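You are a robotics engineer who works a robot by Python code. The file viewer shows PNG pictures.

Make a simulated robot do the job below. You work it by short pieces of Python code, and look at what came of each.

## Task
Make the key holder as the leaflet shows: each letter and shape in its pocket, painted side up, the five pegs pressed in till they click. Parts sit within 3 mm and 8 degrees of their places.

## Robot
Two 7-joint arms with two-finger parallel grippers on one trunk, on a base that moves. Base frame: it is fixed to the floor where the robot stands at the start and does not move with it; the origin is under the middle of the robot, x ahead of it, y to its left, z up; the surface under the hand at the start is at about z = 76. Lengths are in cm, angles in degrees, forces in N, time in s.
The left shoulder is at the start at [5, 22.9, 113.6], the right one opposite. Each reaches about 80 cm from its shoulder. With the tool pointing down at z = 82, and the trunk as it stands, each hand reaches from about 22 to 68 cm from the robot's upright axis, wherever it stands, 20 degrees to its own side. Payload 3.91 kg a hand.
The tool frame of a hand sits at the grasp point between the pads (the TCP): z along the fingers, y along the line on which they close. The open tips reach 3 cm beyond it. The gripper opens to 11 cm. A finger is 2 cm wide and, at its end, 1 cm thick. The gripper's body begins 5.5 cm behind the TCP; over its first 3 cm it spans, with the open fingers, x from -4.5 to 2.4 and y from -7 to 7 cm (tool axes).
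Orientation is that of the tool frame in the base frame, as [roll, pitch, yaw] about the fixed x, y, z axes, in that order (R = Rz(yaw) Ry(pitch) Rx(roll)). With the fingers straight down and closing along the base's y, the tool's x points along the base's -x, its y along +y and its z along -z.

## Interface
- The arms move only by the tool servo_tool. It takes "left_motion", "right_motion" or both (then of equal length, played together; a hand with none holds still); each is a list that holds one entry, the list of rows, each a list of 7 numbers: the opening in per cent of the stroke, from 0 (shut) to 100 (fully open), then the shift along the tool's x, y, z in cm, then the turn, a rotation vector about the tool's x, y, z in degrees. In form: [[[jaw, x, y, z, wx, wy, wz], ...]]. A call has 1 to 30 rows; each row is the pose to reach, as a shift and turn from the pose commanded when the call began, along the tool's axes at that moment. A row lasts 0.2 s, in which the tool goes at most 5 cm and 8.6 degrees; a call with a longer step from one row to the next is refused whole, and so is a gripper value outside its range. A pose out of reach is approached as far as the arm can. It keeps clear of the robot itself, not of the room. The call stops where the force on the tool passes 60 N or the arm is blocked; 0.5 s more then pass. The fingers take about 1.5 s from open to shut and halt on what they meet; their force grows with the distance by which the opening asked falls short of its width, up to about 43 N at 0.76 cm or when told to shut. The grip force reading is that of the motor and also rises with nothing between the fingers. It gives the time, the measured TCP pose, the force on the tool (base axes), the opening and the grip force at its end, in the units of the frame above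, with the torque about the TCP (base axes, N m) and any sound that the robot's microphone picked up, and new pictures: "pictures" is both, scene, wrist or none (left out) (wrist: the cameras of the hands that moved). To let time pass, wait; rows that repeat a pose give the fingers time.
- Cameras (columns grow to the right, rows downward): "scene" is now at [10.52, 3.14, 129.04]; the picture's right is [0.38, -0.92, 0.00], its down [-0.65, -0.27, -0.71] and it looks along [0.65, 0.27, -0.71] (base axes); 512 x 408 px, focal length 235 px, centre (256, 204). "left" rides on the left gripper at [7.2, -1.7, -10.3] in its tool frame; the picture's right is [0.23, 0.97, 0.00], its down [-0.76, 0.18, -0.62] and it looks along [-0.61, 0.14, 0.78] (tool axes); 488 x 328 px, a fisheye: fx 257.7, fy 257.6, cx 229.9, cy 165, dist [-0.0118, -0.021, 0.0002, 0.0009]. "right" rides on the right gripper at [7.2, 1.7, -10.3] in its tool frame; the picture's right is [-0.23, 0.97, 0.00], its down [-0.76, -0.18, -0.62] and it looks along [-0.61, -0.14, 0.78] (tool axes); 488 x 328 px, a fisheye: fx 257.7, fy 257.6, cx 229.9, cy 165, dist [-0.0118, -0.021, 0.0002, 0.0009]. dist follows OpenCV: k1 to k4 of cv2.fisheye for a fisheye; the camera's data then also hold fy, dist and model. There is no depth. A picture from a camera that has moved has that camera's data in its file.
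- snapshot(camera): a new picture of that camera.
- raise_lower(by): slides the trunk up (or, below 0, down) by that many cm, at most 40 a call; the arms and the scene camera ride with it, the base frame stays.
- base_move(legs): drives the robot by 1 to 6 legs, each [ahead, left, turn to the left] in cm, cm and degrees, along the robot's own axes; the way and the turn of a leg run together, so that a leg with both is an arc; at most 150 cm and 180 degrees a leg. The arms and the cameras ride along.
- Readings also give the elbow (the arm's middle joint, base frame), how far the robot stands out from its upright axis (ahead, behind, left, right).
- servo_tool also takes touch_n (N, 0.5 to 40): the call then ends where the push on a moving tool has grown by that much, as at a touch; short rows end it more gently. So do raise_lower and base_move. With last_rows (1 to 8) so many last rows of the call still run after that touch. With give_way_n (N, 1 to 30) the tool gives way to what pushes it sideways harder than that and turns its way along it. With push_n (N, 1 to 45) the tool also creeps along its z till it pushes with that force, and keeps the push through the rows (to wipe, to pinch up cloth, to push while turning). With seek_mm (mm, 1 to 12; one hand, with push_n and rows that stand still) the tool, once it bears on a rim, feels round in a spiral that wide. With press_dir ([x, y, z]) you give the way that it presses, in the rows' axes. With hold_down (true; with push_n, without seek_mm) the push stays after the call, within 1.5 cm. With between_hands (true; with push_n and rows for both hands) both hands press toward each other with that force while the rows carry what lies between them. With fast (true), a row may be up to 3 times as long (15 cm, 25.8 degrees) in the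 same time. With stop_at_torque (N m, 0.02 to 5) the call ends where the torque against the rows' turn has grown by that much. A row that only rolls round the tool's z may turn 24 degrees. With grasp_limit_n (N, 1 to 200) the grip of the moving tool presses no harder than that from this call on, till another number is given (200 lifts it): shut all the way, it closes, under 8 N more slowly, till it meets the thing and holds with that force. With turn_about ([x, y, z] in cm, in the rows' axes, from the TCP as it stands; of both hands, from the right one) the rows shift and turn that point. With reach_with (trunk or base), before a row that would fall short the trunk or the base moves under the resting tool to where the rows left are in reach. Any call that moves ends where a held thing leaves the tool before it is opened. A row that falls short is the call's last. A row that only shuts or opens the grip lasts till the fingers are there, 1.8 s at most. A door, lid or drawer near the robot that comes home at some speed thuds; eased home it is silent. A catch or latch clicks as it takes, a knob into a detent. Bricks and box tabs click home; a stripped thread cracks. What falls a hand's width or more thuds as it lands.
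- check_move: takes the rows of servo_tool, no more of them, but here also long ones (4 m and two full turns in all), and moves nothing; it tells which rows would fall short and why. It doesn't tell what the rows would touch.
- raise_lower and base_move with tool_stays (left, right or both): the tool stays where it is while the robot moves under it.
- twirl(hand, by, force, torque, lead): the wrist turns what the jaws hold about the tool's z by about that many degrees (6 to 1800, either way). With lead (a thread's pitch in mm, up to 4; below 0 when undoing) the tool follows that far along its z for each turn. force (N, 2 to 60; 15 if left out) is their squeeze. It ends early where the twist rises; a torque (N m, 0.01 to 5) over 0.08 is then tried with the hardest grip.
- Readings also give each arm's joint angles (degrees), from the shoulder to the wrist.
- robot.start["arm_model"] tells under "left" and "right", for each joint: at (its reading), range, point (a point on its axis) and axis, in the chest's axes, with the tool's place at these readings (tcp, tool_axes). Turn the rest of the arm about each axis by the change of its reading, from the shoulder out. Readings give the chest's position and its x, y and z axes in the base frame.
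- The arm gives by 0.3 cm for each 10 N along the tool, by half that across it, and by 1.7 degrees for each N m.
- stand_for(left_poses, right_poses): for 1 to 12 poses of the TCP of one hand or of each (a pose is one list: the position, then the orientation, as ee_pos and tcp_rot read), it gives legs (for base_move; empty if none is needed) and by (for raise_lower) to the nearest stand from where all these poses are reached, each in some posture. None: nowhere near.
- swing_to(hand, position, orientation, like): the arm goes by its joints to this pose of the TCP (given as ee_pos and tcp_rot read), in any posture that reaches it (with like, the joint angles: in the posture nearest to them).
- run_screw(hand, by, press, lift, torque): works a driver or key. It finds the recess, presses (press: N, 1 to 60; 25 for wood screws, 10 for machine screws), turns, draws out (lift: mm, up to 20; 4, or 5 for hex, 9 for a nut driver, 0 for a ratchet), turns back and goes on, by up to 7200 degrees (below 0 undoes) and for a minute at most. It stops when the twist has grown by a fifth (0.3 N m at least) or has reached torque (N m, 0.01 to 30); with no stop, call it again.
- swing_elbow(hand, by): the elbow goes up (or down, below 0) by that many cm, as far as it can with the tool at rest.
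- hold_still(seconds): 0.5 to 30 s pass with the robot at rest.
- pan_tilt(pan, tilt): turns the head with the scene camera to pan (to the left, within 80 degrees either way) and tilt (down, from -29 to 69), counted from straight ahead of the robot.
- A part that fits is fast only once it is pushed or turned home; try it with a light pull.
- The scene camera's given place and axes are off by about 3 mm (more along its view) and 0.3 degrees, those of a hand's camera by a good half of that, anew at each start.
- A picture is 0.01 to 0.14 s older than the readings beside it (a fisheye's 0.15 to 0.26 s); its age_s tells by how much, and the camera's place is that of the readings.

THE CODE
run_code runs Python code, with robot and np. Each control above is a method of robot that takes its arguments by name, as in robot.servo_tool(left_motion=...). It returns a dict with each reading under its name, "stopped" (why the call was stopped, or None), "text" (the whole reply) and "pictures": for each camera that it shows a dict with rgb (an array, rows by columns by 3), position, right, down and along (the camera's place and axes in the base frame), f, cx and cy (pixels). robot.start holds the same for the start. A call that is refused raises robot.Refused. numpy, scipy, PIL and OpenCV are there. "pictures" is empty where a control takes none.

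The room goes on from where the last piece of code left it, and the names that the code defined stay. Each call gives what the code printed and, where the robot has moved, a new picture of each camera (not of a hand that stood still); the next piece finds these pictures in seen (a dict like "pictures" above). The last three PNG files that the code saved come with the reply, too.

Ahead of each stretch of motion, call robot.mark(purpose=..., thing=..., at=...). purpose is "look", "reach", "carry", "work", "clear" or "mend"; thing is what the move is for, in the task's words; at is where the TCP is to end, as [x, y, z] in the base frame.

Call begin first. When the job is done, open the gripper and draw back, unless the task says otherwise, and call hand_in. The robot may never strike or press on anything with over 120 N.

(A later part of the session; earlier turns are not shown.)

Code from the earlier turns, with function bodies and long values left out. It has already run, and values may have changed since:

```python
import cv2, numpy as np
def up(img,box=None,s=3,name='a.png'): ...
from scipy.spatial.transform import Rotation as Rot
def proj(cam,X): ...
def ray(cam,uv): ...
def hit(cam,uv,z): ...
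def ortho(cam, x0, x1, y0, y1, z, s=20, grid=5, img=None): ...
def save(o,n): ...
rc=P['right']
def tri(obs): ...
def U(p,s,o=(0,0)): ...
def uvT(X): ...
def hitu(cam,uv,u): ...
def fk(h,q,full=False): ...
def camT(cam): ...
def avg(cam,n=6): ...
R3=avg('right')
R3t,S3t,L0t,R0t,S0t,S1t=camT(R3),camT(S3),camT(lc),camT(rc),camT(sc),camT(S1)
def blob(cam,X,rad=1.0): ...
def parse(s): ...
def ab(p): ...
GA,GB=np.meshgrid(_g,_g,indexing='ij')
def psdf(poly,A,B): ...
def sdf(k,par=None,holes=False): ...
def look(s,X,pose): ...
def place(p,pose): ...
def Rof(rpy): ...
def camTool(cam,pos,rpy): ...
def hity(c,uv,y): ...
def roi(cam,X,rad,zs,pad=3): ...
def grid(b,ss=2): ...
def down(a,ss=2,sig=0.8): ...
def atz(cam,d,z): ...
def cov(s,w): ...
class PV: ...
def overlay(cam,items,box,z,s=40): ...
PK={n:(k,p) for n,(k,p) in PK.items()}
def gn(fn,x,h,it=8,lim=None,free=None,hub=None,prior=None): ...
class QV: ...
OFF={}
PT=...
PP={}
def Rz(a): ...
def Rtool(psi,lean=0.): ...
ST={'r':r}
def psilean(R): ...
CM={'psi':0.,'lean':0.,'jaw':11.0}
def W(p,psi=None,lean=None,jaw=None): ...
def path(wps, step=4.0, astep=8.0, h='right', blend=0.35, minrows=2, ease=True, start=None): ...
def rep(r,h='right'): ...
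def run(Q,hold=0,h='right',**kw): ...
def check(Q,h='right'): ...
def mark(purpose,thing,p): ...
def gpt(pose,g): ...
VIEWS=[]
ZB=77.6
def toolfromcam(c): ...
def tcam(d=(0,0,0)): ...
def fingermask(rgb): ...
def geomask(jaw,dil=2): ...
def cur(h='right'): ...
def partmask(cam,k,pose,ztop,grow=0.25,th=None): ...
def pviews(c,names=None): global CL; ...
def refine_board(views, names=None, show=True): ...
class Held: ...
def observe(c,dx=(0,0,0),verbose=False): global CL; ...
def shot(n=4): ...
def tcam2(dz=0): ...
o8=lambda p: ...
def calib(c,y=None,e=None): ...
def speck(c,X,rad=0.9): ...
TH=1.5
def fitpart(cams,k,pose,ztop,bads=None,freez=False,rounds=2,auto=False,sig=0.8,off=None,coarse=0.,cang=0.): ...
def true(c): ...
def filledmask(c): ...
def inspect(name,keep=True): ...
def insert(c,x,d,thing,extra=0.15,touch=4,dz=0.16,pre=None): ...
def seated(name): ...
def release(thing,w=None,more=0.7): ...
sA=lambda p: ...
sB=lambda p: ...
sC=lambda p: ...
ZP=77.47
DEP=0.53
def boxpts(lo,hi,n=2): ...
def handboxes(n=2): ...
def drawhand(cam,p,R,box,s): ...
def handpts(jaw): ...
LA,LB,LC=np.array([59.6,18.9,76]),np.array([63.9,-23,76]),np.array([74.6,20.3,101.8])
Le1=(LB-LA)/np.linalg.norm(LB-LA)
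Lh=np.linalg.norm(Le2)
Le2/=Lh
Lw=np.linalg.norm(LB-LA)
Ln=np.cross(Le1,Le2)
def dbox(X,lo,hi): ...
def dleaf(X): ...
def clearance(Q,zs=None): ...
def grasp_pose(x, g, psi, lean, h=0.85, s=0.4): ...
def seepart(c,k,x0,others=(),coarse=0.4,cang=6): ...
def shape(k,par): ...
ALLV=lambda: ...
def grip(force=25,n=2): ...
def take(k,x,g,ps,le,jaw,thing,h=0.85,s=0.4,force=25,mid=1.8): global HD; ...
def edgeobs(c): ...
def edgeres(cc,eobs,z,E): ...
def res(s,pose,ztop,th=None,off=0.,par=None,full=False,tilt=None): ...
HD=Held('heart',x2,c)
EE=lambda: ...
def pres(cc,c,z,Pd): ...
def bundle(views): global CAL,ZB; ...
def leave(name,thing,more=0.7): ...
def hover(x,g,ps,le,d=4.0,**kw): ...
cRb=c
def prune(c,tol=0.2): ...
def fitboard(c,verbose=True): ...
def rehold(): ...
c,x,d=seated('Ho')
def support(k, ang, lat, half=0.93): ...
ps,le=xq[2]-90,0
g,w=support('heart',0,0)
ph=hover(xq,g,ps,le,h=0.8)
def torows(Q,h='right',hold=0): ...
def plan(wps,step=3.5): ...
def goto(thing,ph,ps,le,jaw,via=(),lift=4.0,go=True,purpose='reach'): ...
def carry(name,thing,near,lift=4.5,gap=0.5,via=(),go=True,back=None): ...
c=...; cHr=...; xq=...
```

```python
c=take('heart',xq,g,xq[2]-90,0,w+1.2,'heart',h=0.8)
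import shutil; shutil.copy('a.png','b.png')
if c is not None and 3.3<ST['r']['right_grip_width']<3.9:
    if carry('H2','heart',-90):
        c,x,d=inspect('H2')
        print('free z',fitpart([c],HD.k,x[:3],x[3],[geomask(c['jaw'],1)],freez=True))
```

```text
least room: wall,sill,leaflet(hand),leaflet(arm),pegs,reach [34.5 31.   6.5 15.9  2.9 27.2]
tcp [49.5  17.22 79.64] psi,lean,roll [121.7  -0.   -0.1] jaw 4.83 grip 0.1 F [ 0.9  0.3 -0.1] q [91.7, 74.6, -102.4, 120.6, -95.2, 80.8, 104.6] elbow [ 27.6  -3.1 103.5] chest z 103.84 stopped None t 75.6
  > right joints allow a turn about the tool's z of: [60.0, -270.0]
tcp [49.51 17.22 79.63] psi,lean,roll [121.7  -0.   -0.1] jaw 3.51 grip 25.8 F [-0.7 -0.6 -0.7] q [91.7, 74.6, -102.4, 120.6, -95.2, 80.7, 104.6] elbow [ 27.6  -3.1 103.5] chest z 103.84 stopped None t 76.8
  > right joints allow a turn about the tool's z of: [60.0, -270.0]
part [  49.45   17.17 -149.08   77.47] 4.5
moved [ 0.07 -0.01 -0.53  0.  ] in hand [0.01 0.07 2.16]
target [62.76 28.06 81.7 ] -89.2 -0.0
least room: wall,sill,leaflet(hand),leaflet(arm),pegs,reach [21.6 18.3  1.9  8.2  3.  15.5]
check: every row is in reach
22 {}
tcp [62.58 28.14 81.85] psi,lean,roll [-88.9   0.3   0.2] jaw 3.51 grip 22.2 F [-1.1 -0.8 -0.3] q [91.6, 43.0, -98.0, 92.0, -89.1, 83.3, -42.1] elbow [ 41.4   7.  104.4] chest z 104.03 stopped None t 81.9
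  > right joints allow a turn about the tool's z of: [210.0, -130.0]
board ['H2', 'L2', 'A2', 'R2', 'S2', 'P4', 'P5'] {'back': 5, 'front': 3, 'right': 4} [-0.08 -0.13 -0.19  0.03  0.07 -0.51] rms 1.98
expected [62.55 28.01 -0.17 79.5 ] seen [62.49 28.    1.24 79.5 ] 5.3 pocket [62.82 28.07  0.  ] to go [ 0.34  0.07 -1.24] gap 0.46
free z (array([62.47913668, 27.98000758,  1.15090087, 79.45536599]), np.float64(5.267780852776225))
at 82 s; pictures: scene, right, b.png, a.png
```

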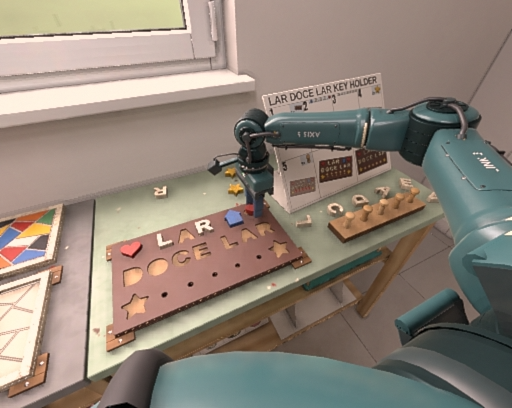

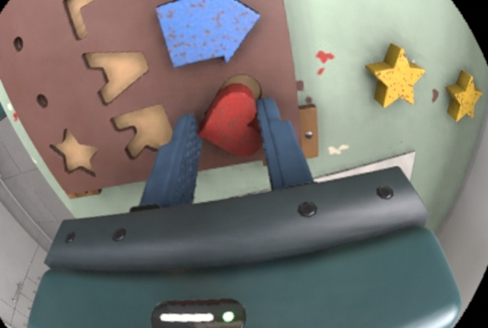

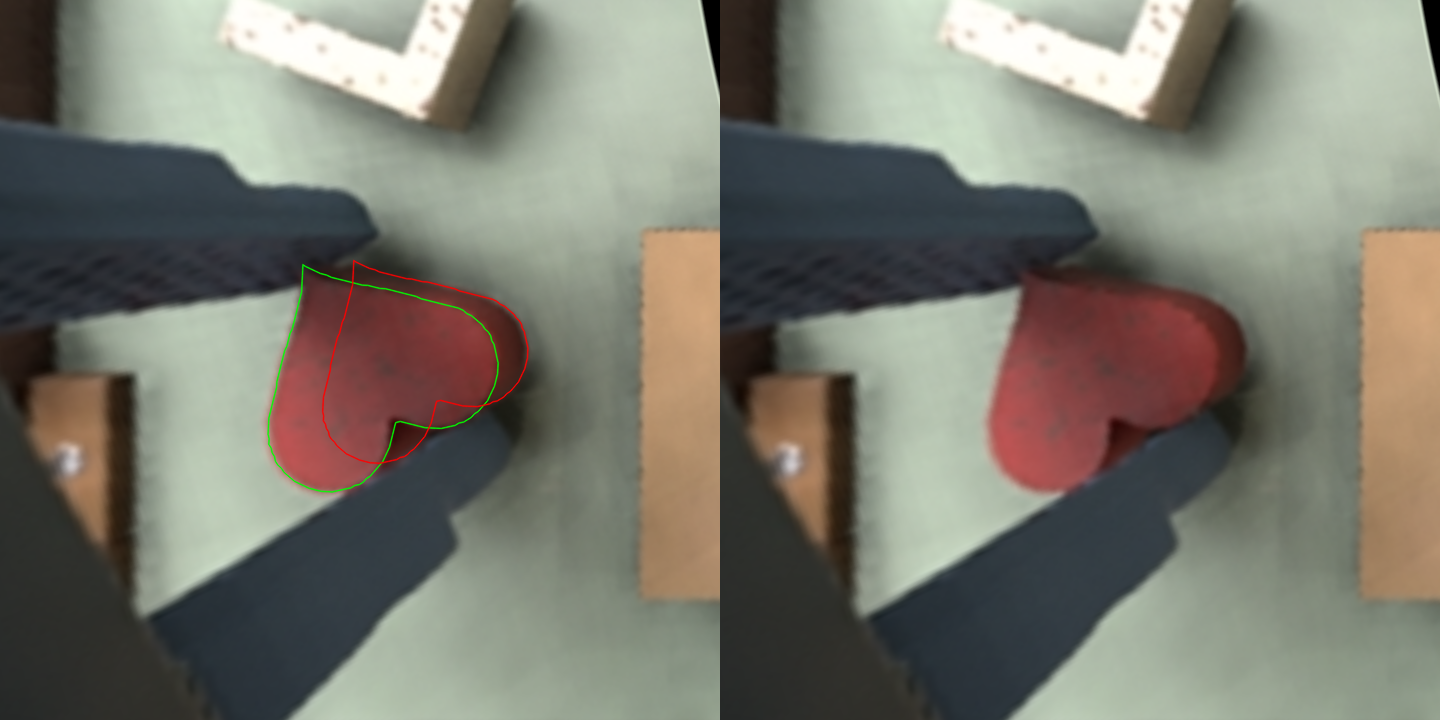

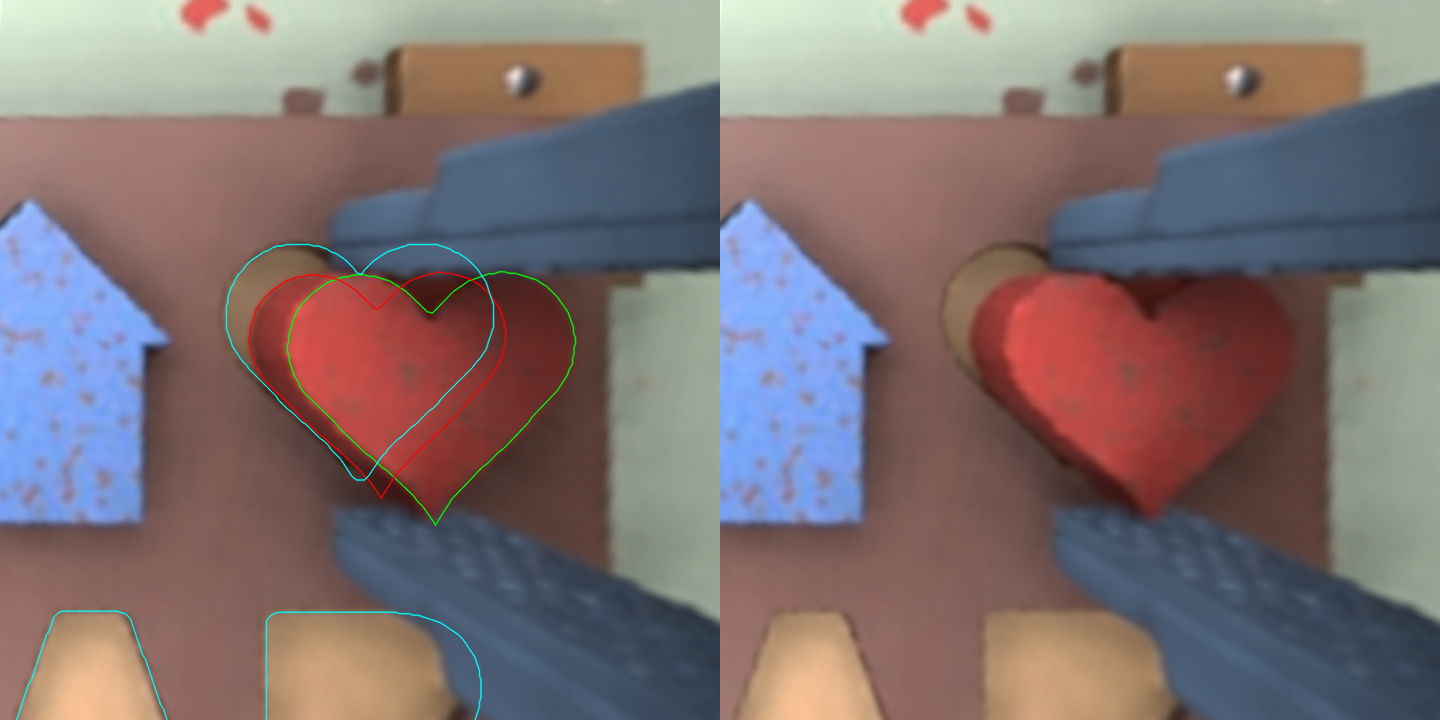

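```python
VIEWS.pop()
r=robot.hold_still(seconds=0.5); ST['r']=r; rep(r)
c,x,d=inspect('H2')
```

```text
tcp [62.58 28.15 81.85] psi,lean,roll [-88.9   0.3   0.2] jaw 3.51 grip 22.1 F [-0.1  0.6 -0.4] q [91.6, 43.0, -98.0, 92.0, -89.1, 83.3, -42.1] elbow [ 41.4   7.  104.4] chest z 104.03 stopped None t 82.4
board ['H2', 'L2', 'A2', 'R2', 'S2', 'P4', 'P5'] {'back': 5, 'front': 3, 'right': 4} [-0.14 -0.15 -0.21  0.05  0.09 -0.05] rms 1.87
expected [62.5  28.01  0.27 79.48] seen [62.49 27.99  1.63 79.48] 5.1 pocket [62.82 28.07  0.  ] to go [ 0.34  0.08 -1.63] gap 0.44
at 82 s; pictures: scene, a.png
```

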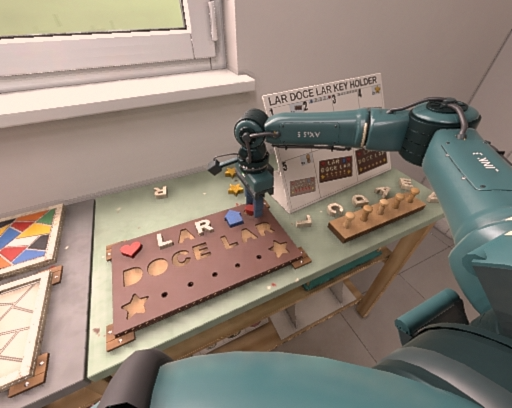

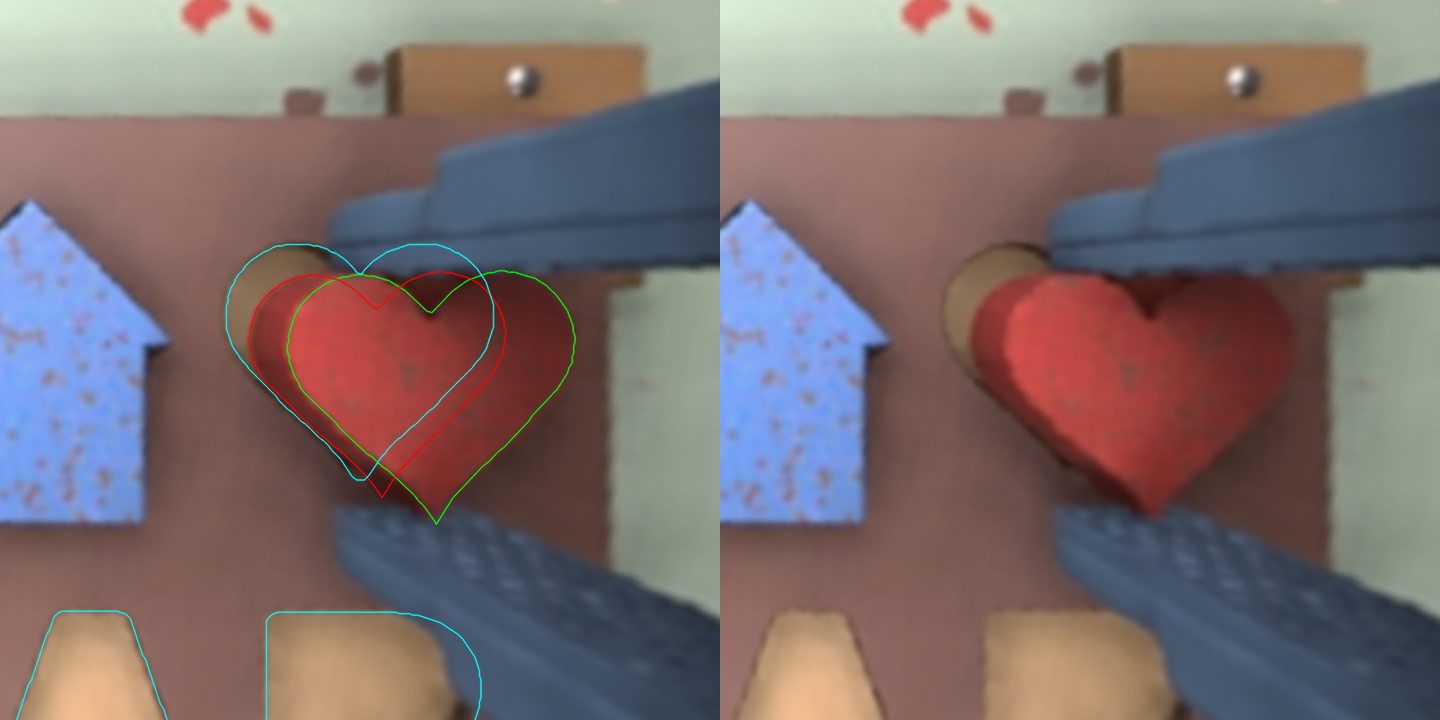

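```python
d=np.array([0.33,0.05,-1.2])
insert(c,x,d,'heart',extra=0.25)
c,x,d=seated('H2')
```

```text
tcp [62.95 28.26 80.82] psi,lean,roll [-90.3   0.1   0.1] jaw 3.51 grip 22.5 F [-0.  -0.2  0.3] q [90.6, 42.3, -98.2, 90.7, -89.7, 82.5, -41.2] elbow [ 41.5   7.1 104.1] chest z 104.03 stopped stopped in row 9 (right hand): the force on the tool changed by as much as was asked; the commanded pose now lies on the row's line, as far along as the tool got t 84.7
  > right joints allow a turn about the tool's z of: [210.0, -130.0]
  > stopped in row 9 (right hand): the force on the tool changed by as much as was asked; the commanded pose now lies on the row's line, as far along as the tool got
mean F None torque [-0.03, 0.03, 0.0]
board ['L2', 'A2', 'R2', 'S2', 'P4', 'P5'] {'back': 4, 'right': 5} [-0.16 -0.15 -0.03 -0.01 -0.01  0.05] rms 1.0
expected [62.86 28.11 -1.06 78.63] seen [62.88 28.07 -0.22 78.63] 5.2 pocket [62.82 28.07  0.  ] to go [-0.06 -0.    0.22] gap -0.41
sunk 0.41
at 85 s; pictures: scene, right, a.png
```

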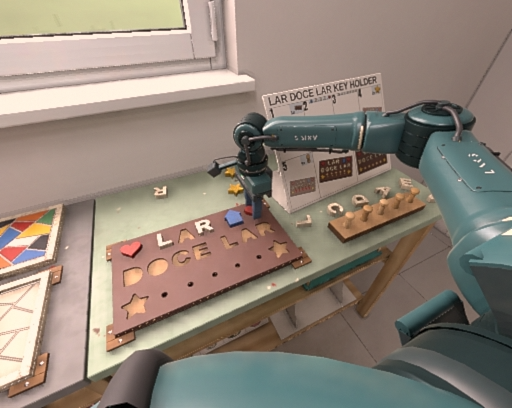

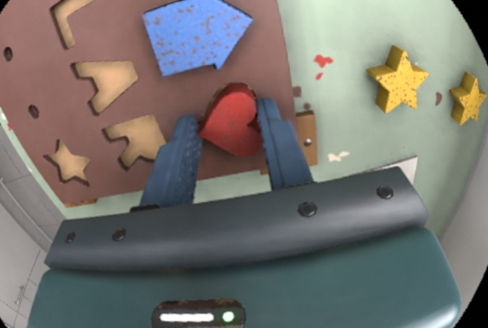

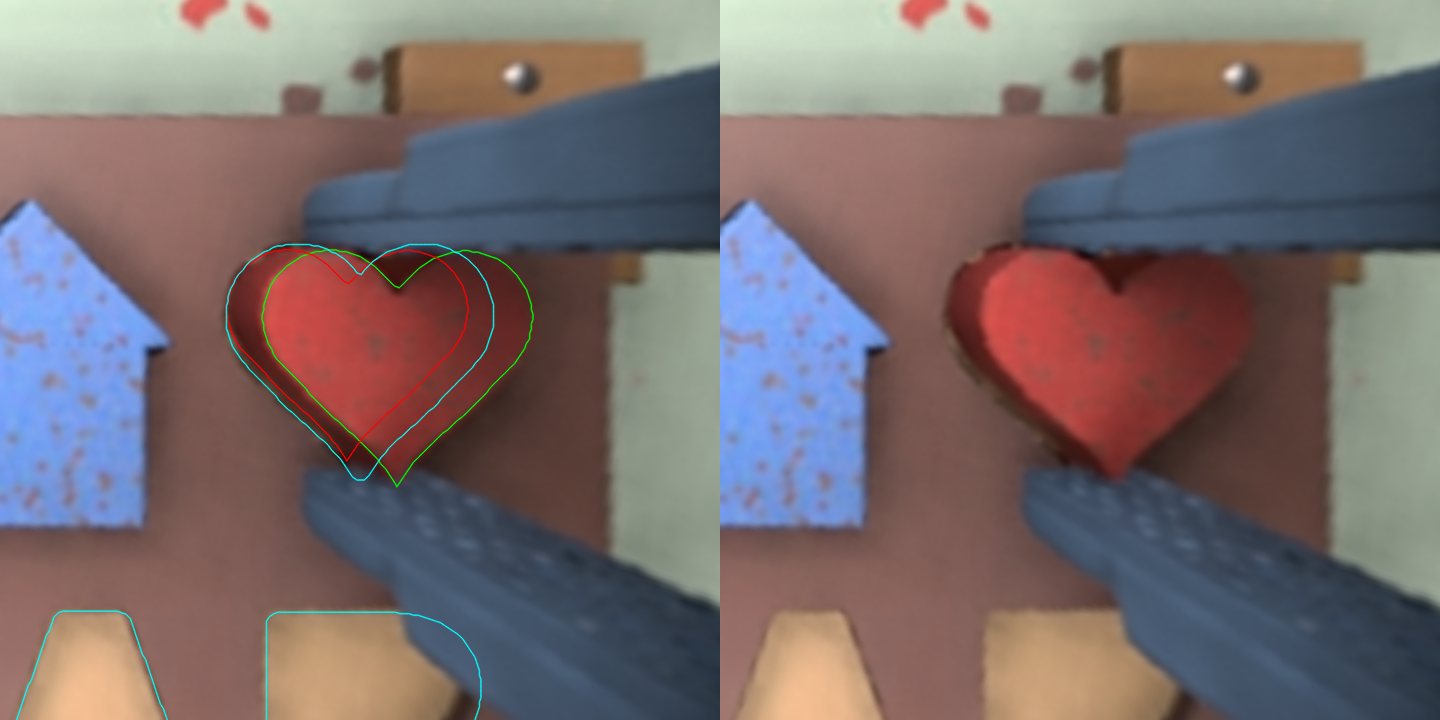

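```python
def plan(wps,step=3.5):
    for a in (8.,9.5,11.,13.):
        Q=path(wps,step=step,astep=a)
        if len(Q)<=27: break
    return Q,({'fast':True} if a>8 else {})
_run=run
def run(Q,hold=0,**kw): return _run(Q,hold=3 if hold==2 else hold,**kw)
leave('H2','heart')
xq=PP['Aa'].copy(); xq[:2]+=[0.2,0.1]; ps,le=xq[2]-90,0; g,w=support('A',0,0.55); print(g,w)
ph=hover(xq,g,ps,le,h=0.8)
if goto('letter A',ph,ps,le,w+1.4,lift=4.5,via=[W([55,18,86.5],-110,0),W([54.5,-7,86.3],-170,0)]):
    c=shot(); xq=seepart(c,'A',xq); cAa=c
```

```text
tcp [62.95 28.27 80.82] psi,lean,roll [-90.3   0.1   0.1] jaw 4.19 grip 0.0 F [-0.3 -0.5  0.7] q [90.6, 42.3, -98.2, 90.7, -89.7, 82.5, -41.2] elbow [ 41.5   7.1 104.1] chest z 104.03 stopped None t 85.6
  > right joints allow a turn about the tool's z of: [210.0, -130.0]
[0.   0.55] 3.7
least room: wall,sill,leaflet(hand),leaflet(arm),pegs,reach [21.4 18.4  2.4  8.5  2.   7.3]
check: every row is in reach
15 {}
tcp [ 55.63 -10.99  83.65] psi,lean,roll [-174.6   -0.1   -0.2] jaw 5.08 grip 0.1 F [ 0.6  0.5 -0.1] q [93.4, 77.0, -97.2, 65.7, -87.9, 86.6, -16.6] elbow [ 26.3  -3.1 104.1] chest z 104.06 stopped None t 89.8
  > right joints allow a turn about the tool's z of: [180.0, -150.0]
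part [ 55.66 -11.04 -85.28  77.47] 7.0
at 90 s; pictures: scene, right, a.png
```

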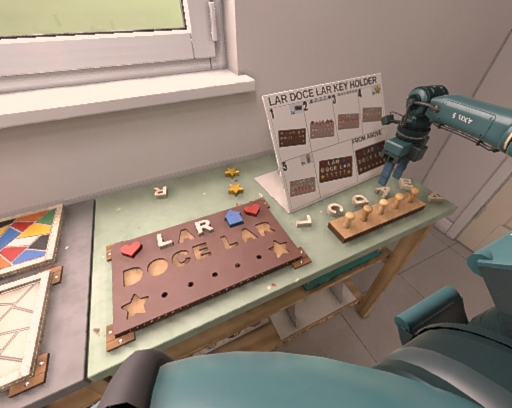

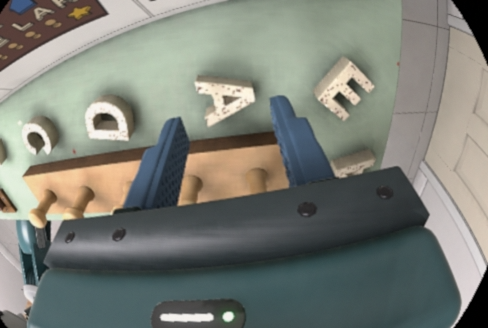

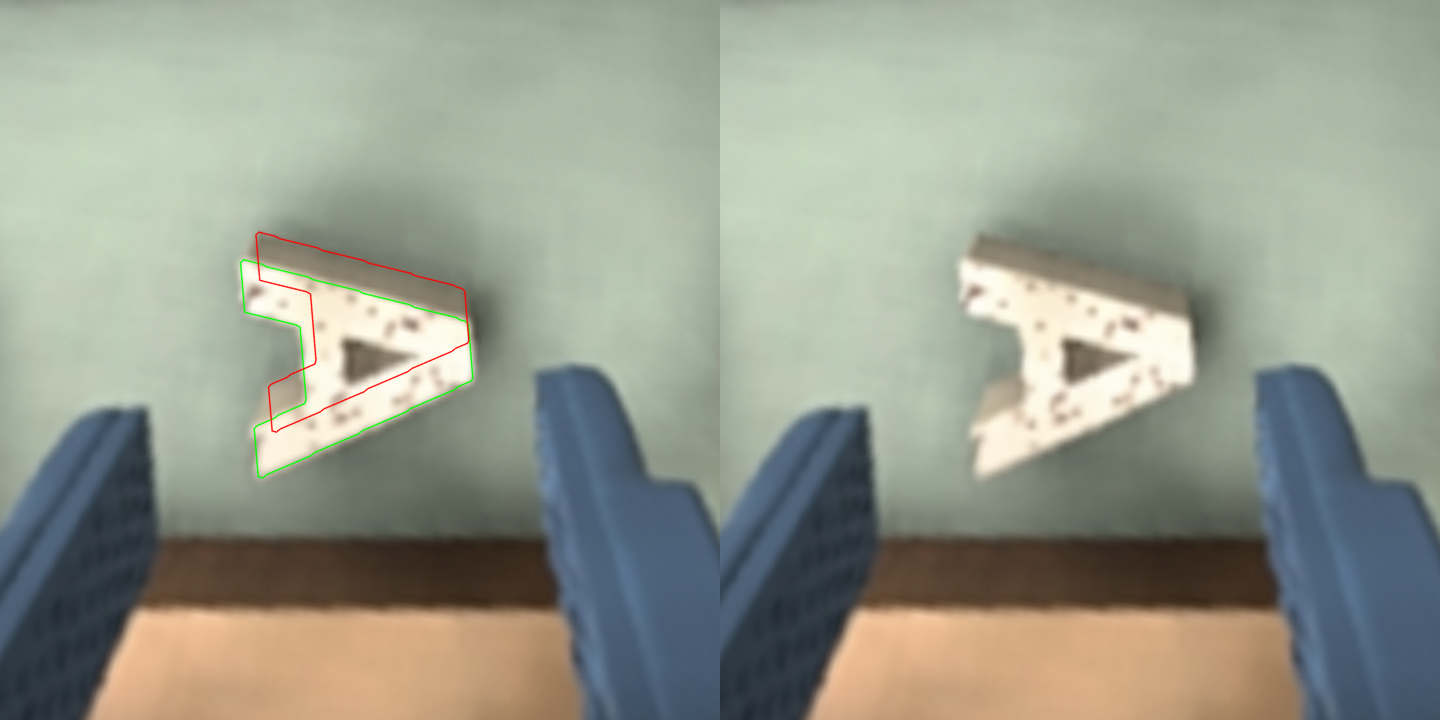

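```python
bad=geomask(cAa['jaw'],1)
print('stereo',fitpart([cAa,R0t],'A',xq[:3],ZP,[bad,geomask(11,1)],freez=True))
for n in('D','E','C'):
    xx,e=fitpart([cAa],PT[n][0],PP[n][:3]+[.3,0,0],ZP,[bad],coarse=.6,cang=9); print(n,PP[n].round(2),xx.round(2),round(e,1)); PP[n]=xx
xx,e=fitpart([cHr],'L',PP['Lr'][:3]+[.3,0.1,0],ZP,[geomask(cHr['jaw'],1)],coarse=.6,cang=6); print(xx,e); PP['Lr']=xx
c=take('A',xq,g,xq[2]-90,0,w+1.2,'letter A',h=0.8)
shutil.copy('a.png','b.png')
if c is not None and 3.4<ST['r']['right_grip_width']<3.9:
    if carry('A1','letter A',-90,lift=5,via=[W([55.5,14,85.5],-140,0),W([59,30,85],-110,0)]):
        c,x,d=inspect('A1')
        print('free z',fitpart([c],HD.k,x[:3],x[3],[geomask(c['jaw'],1)],freez=True))
```

```text
stereo (array([ 55.61617598, -11.03335177, -85.26831162,  77.36307787]), np.float64(7.314571609891553))
D [55.15 -1.37 74.34 77.7 ] [55.6  -1.36 76.88 77.47] 3.7
E [ 54.6  -19.8  -40.44  77.7 ] [ 55.42 -19.84 -42.02  77.47] 6.4
C [  55.28    7.48 -102.69   77.7 ] [ 55.53   7.3  -97.94  77.47] 3.9
[55.46692102 17.39768913 69.17123859 77.47      ] 4.814436153131044
least room: wall,sill,leaflet(hand),leaflet(arm),pegs,reach [24.  34.6  4.2 12.6  3.   6.7]
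tcp [ 56.23 -10.83  79.71] psi,lean,roll [-175.6   -0.     0.4] jaw 4.87 grip 0.0 F [-1.1 -0.3 -0.2] q [88.0, 74.5, -98.2, 62.2, -85.5, 80.9, -16.9] elbow [ 27.6  -3.  103.4] chest z 104.06 stopped None t 92.0
  > right joints allow a turn about the tool's z of: [190.0, -150.0]
tcp [ 56.23 -10.83  79.7 ] psi,lean,roll [-175.6   -0.     0.3] jaw 3.67 grip 22.4 F [ 0.1 -0.5  0.7] q [87.9, 74.5, -98.2, 62.3, -85.5, 80.9, -16.9] elbow [ 27.6  -3.  103.4] chest z 104.06 stopped None t 93.1
  > right joints allow a turn about the tool's z of: [190.0, -150.0]
part [ 55.48 -10.91 -85.98  77.47] 5.8
moved [-0.18  0.13 -0.7   0.  ] in hand [-0.76  0.04  2.23]
target [62.77 46.72 81.77] -89.6 -0.0
least room: wall,sill,leaflet(hand),leaflet(arm),pegs,reach [21.6 18.4  2.5 11.9  3.2  6.9]
check: every row is in reach
20 {}
tcp [62.68 46.57 81.51] psi,lean,roll [-89.7  -0.1   0.3] jaw 3.57 grip 21.8 F [-0.3  0.3 -0.5] q [90.5, 14.8, -97.2, 78.9, -87.8, 83.1, -26.3] elbow [ 48.   20.5 104.3] chest z 103.99 stopped None t 97.8
  > right joints allow a turn about the tool's z of: [200.0, -140.0]
drop A1 [0.73 0.22]
board ['D', 'O', 'C', 'E', 'S1', 'P1', 'P2', 'P3'] {'back': 6} [-0.05  0.09 -0.03  0.14  0.05  0.05] rms 0.92
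expected [62.66 45.91 -0.09 79.25] seen [62.6  45.94 -5.95 79.25] 5.5 pocket [62.81 45.96  0.  ] to go [0.21 0.03 5.95] gap 0.21
free z (array([62.61118498, 45.97190693, -5.91363912, 79.30402687]), np.float64(5.500659843197931))
at 98 s; pictures: scene, right, b.png, a.png
```

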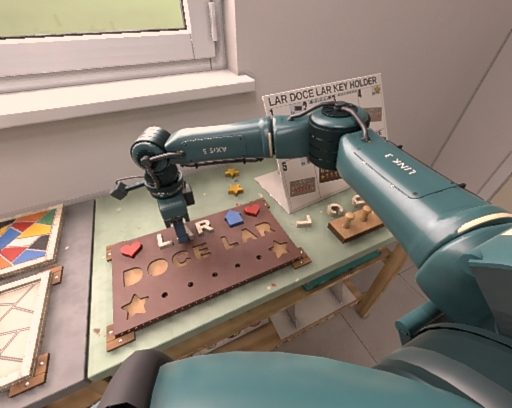

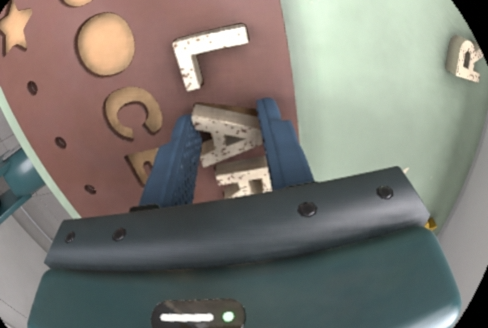

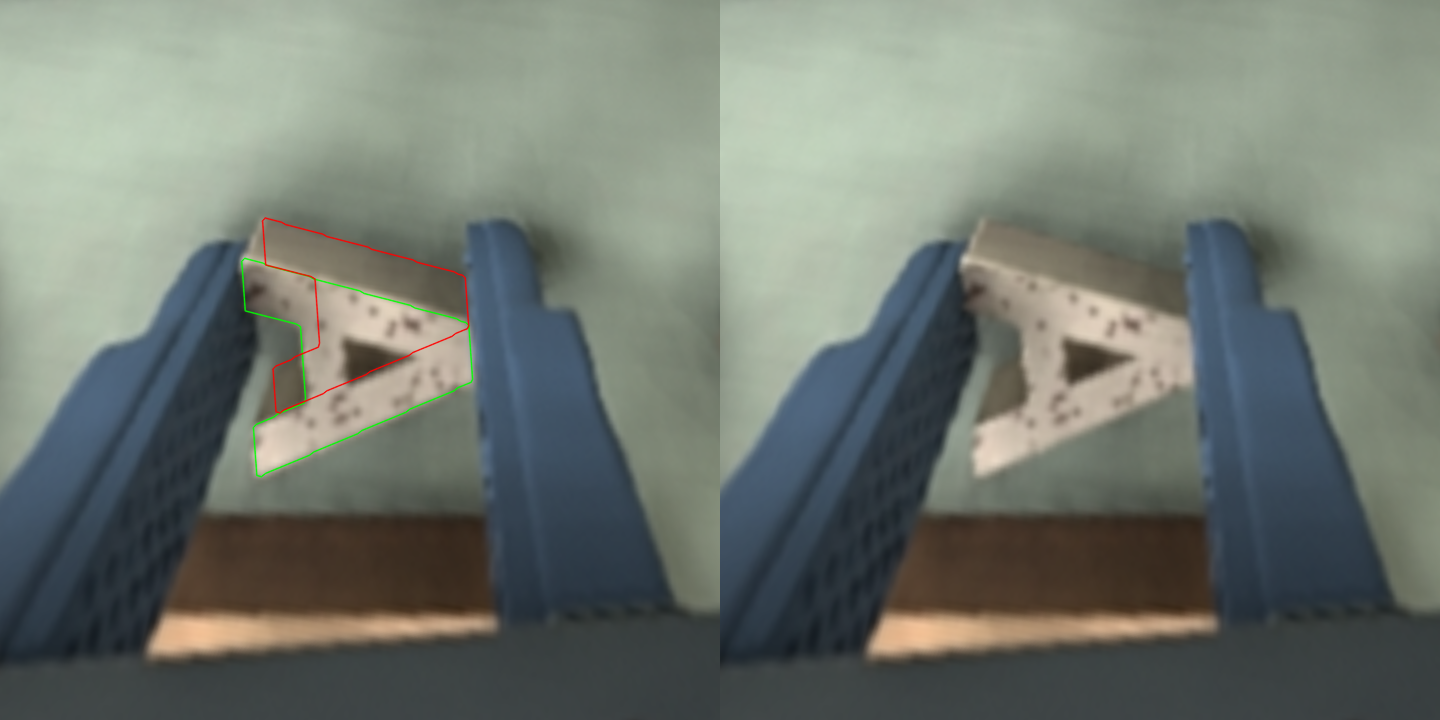

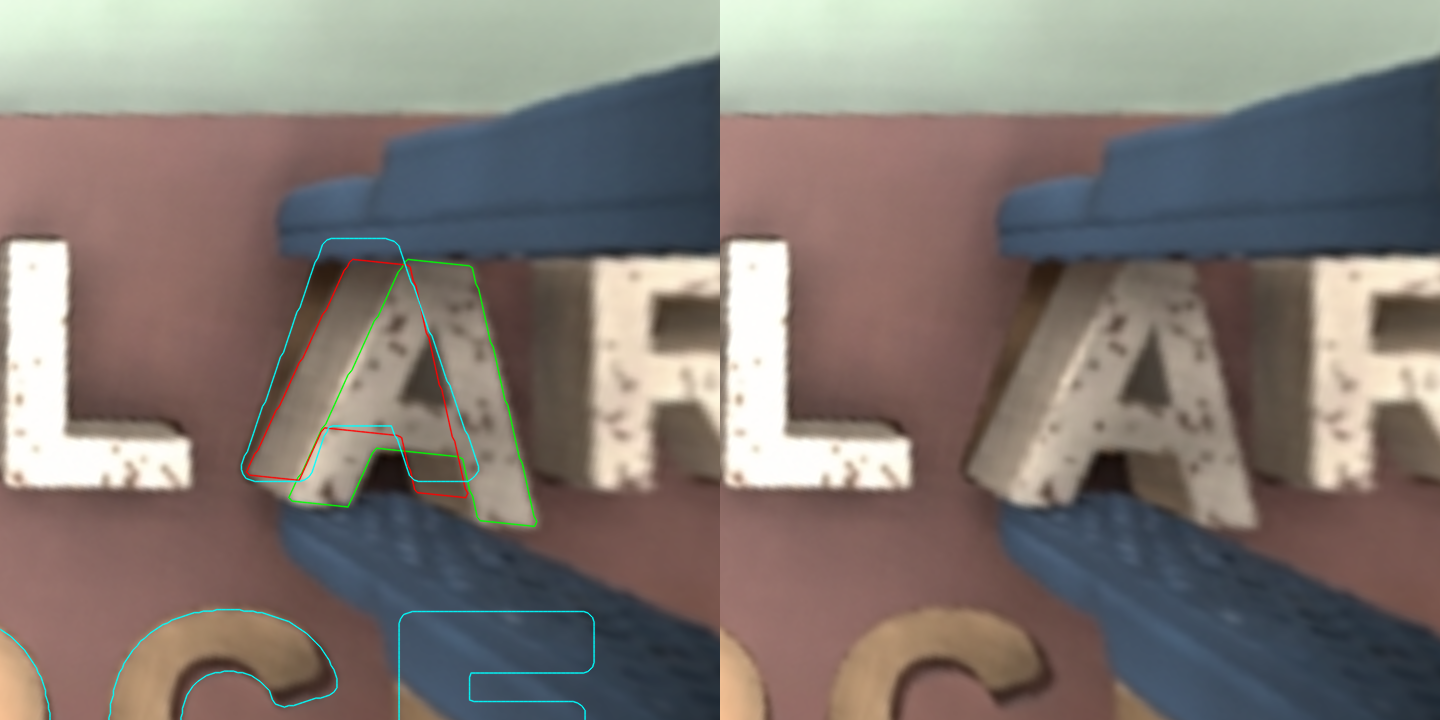

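```python
def insert(c,x,d,thing,extra=0.25,touch=4,dz=0.16,settle=0,**kw):
    p,R=true(c); gap=x[3]-TH-ZB; tot=gap+DEP+extra
    ctr=np.array([x[0],x[1],x[3]]); z0=max(gap-0.25,0)
    zs=[z0*0.5,z0]+[z0]*settle+list(np.linspace(z0,tot,int(np.ceil((tot-z0)/dz))+1)[1:]); rows=[]
    for i,z in enumerate(zs):
        f=0.65 if (i==0 and abs(d[2])>2) else 1.
        lat=ctr+Rz(d[2]*f)@(p-ctr)-p+np.array([d[0],d[1],0])*f
        rows.append([0]+(R.T@(lat-[0,0,z])).tolist()+(R.T@np.array([0,0,d[2]*f])).tolist())
    rows+=[rows[-1]]*2
    mark('carry',thing,p+lat-[0,0,gap+DEP])
    r=robot.servo_tool(right_motion=[rows],touch_n=touch,pictures='none',**kw); ST['r']=r; CM['psi']+=d[2]; rep(r); print('mean F',r.get('right_mean force'),'torque',r['right_torque'])
    return r
x[3]+=0.03; HD.set(x,dict(zip(('tcp','R'),true(c))))
d=np.array([0.21,0.01,6.7])
insert(c,x,d,'letter A',settle=1,grasp_limit_n=8)
c,x,d=seated('A1')
```

```text
tcp [62.73 46.7  80.88] psi,lean,roll [-83.   -0.3   0.1] jaw 3.6 grip 10.0 F [ 0.5  0.9 -0.3] q [89.8, 14.7, -97.4, 78.6, -88.5, 82.5, -33.2] elbow [ 47.8  20.8 103.5] chest z 103.99 stopped stopped in row 11 (right hand): the force on the tool changed by as much as was asked; the commanded pose now lies on the row's line, as far along as the tool got t 100.5
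  > right joints allow a turn about the tool's z of: [200.0, -130.0]
  > stopped in row 11 (right hand): the force on the tool changed by as much as was asked; the commanded pose now lies on the row's line, as far along as the tool got
mean F None torque [0.02, -0.01, 0.03]
board ['O', 'C', 'E', 'S1', 'P1', 'P2', 'P3'] {'back': 5, 'front': 3} [ 0.01 -0.04 -0.04  0.1   0.03  0.03] rms 0.75
expected [62.81 45.95  0.79 78.64] seen [62.81 45.96  0.51 78.64] 5.7 pocket [62.81 45.96  0.  ] to go [ 0.    0.   -0.51] gap -0.4
sunk 0.4
at 100 s; pictures: scene, right, a.png
```

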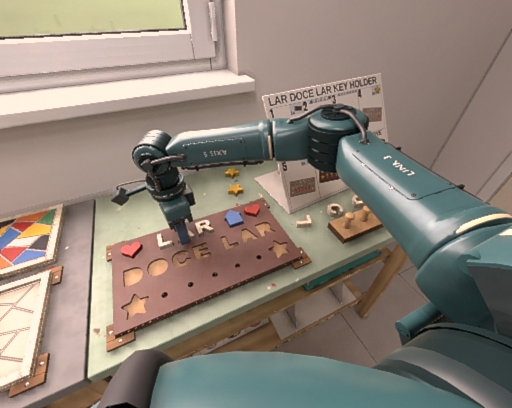

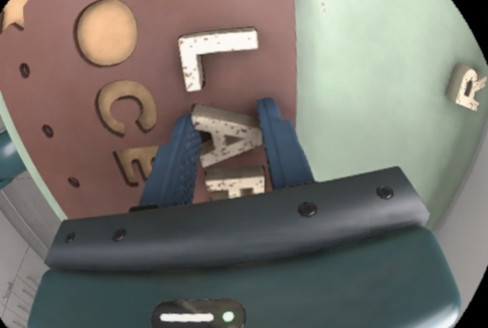

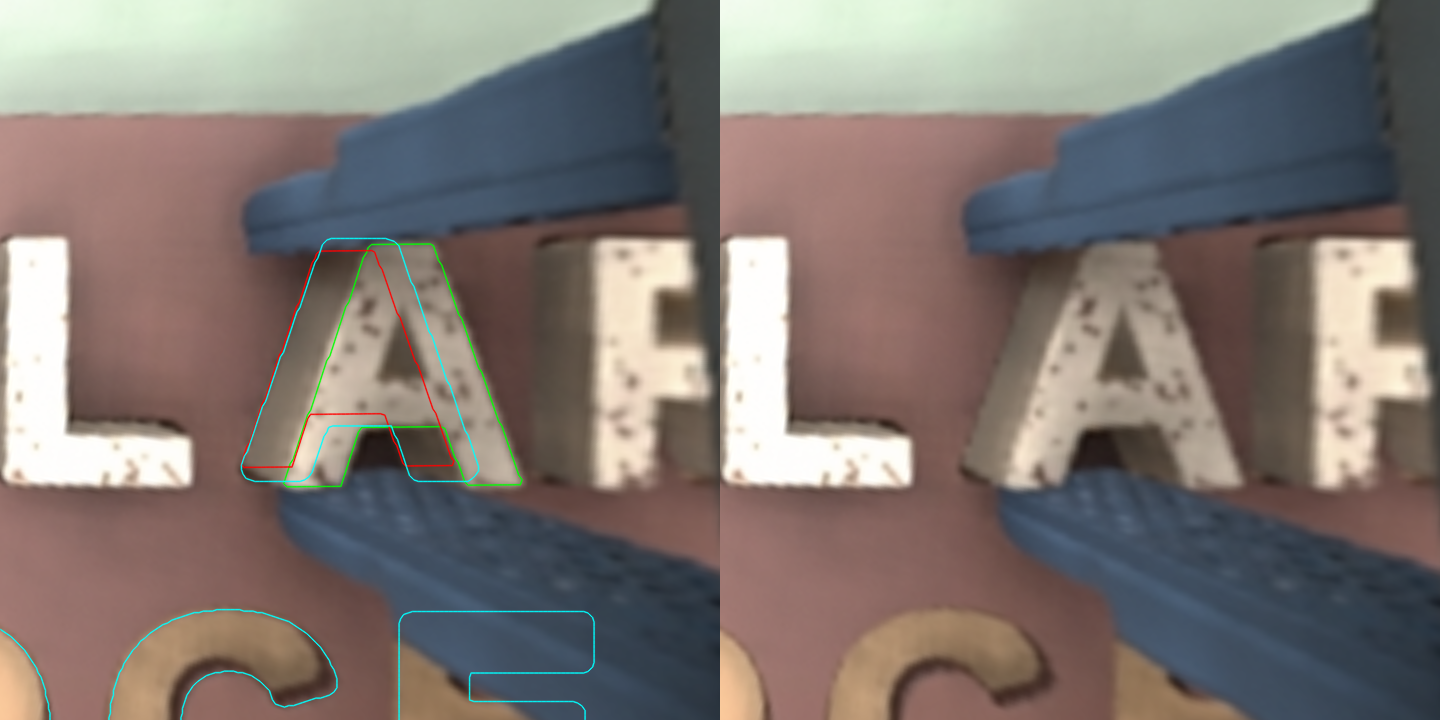

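```python
leave('A1','letter A')
cs=[cRb,VIEWS[-2],VIEWS[-1],VIEWS[2]]
save(np.vstack([ortho(cc,72,94,-30,60,76.8,14) for cc in cs]),'a.png')
```

```text
tcp [62.74 46.69 80.88] psi,lean,roll [-83.   -0.3   0.1] jaw 4.28 grip 0.0 F [-1.1  0.2 -0.4] q [89.7, 14.7, -97.4, 78.6, -88.5, 82.5, -33.2] elbow [ 47.8  20.8 103.5] chest z 103.99 stopped None t 101.4
  > right joints allow a turn about the tool's z of: [200.0, -130.0]
at 101 s; pictures: scene, right, a.png
```

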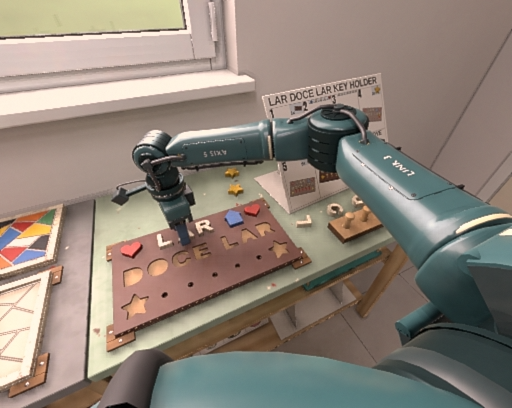

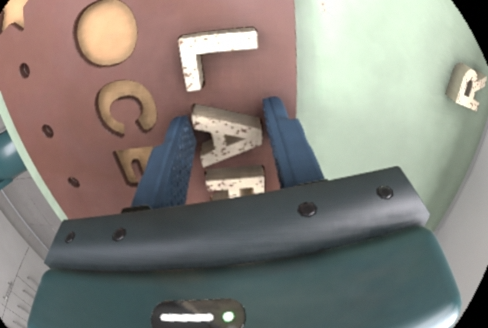

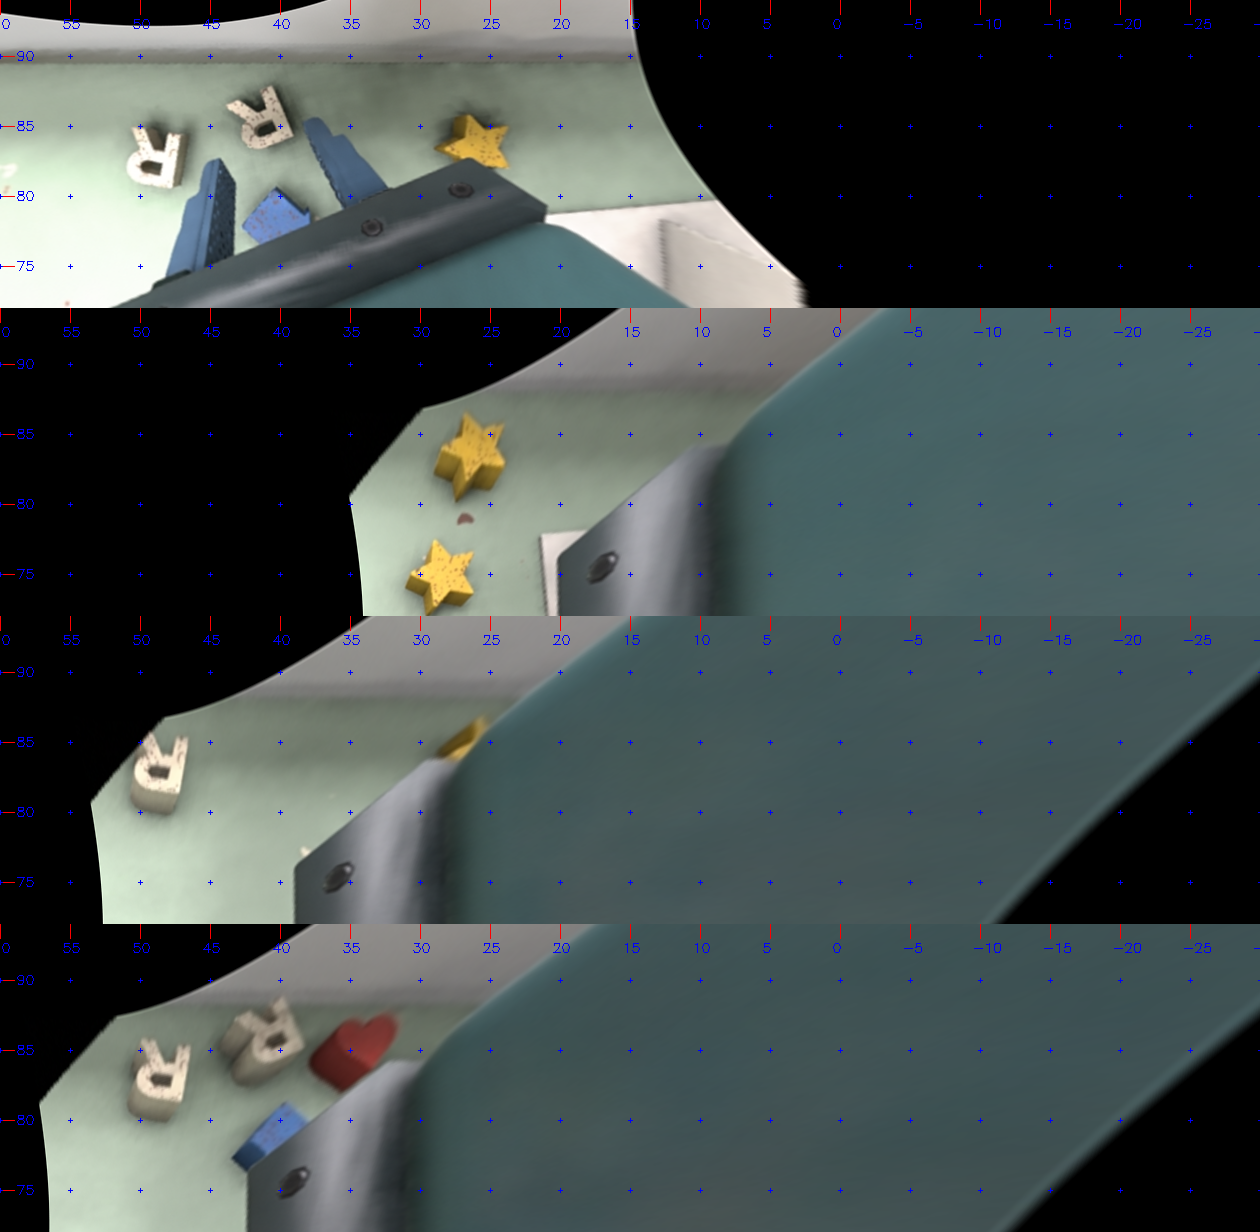

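```python
hand=np.zeros((328,488),np.uint8)
cv2.fillPoly(hand,[np.array([(42,262),(62,216),(160,206),(280,186),(401,164),(431,212),(428,225),(443,235),(461,280),(463,327),(25,327),(28,290)],np.int32)],1)
vis=~((hand>0)|(R3['rgb'].max(2)<6)); vis[:2]=vis[-2:]=False; vis[:,:2]=vis[:,-2:]=False
def coverage(p,ps,le,pts):
    c=dict(rc); c.update(calib(dict(tcp=np.array(p,float),R=Rtool(ps,le)))); uv=proj(c,pts).round().astype(int)
    ok=(uv[:,0]>=0)&(uv[:,0]<488)&(uv[:,1]>=0)&(uv[:,1]<328); ok[ok]=vis[uv[ok,1],uv[ok,0]]
    # hidden by the leaflet?
    o=c['position']; t=((LA-o)@Ln)/((pts-o)@Ln); X=o+t[:,None]*(pts-o); a=(X-LA)@Le1; b=(X-LA)@Le2
    ok&=~((t>0)&(t<1)&(a>0)&(a<Lw)&(b>0)&(b<Lh)); return ok
pts=np.array([[u,v,77.] for u in(83,85,87.5) for v in np.arange(-23,8,3.)])
best=[]
for u in(66,69,72,75):
  for v in(38,42,46,50):
    for z in(86,89,92):
      for a in(-115,-122,-130,-137,-145):
        for l in(-10,-5,0,5,10):
            best.append((coverage([u,v,z],a,l,pts).mean()-0.004*abs(l+10)-.004*(z-86)-.003*abs(v-47),coverage([u,v,z],a,l,pts).mean(),u,v,z,a,l))
best.sort(reverse=True); print(np.round(best[:12],2))
```

```text
[[   1.      1.     75.     46.     86.   -130.    -10.  ]
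 [   1.      1.     69.     46.     86.   -122.    -10.  ]
 [   0.99    1.     75.     50.     86.   -130.    -10.  ]
 [   0.99    1.     69.     50.     86.   -122.    -10.  ]
 [   0.98    1.     75.     46.     89.   -130.    -10.  ]
 [   0.98    1.     75.     42.     86.   -130.    -10.  ]
 [   0.98    1.     69.     42.     86.   -122.    -10.  ]
 [   0.98    1.     66.     46.     89.   -122.    -10.  ]
 [   0.98    1.     75.     50.     89.   -130.    -10.  ]
 [   0.98    1.     66.     50.     89.   -122.    -10.  ]
 [   0.98    1.     75.     46.     86.   -130.     -5.  ]
 [   0.98    1.     69.     46.     86.   -122.     -5.  ]]
at 101 s; pictures: none, as the robot has not moved
```

```python
goto('letter R',np.array([71,46.5,87.]),-125,-10,4.7)
c=shot(6); cO=c
up(c['rgb'],(380,130,488,320),7,'b.png'); save(ortho(c,72,94,-30,40,76.8,20),'a.png')
```

```text
least room: wall,sill,leaflet(hand),leaflet(arm),pegs,reach [12.1  7.8 17.8 19.9 31.5  6.5]
check: every row is in reach
8 {}
tcp [71.18 46.53 87.03] psi,lean,roll [-124.9   -9.7    0.3] jaw 4.71 grip 0.0 F [-0.8 -1.2 -0.1] q [93.0, 11.6, -92.1, 60.6, -85.4, 80.6, -6.2] elbow [ 48.2  22.  105.6] chest z 103.99 stopped None t 103.7
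  > right joints allow a turn about the tool's z of: [180.0, -160.0]
at 104 s; pictures: scene, right, b.png, a.png
```

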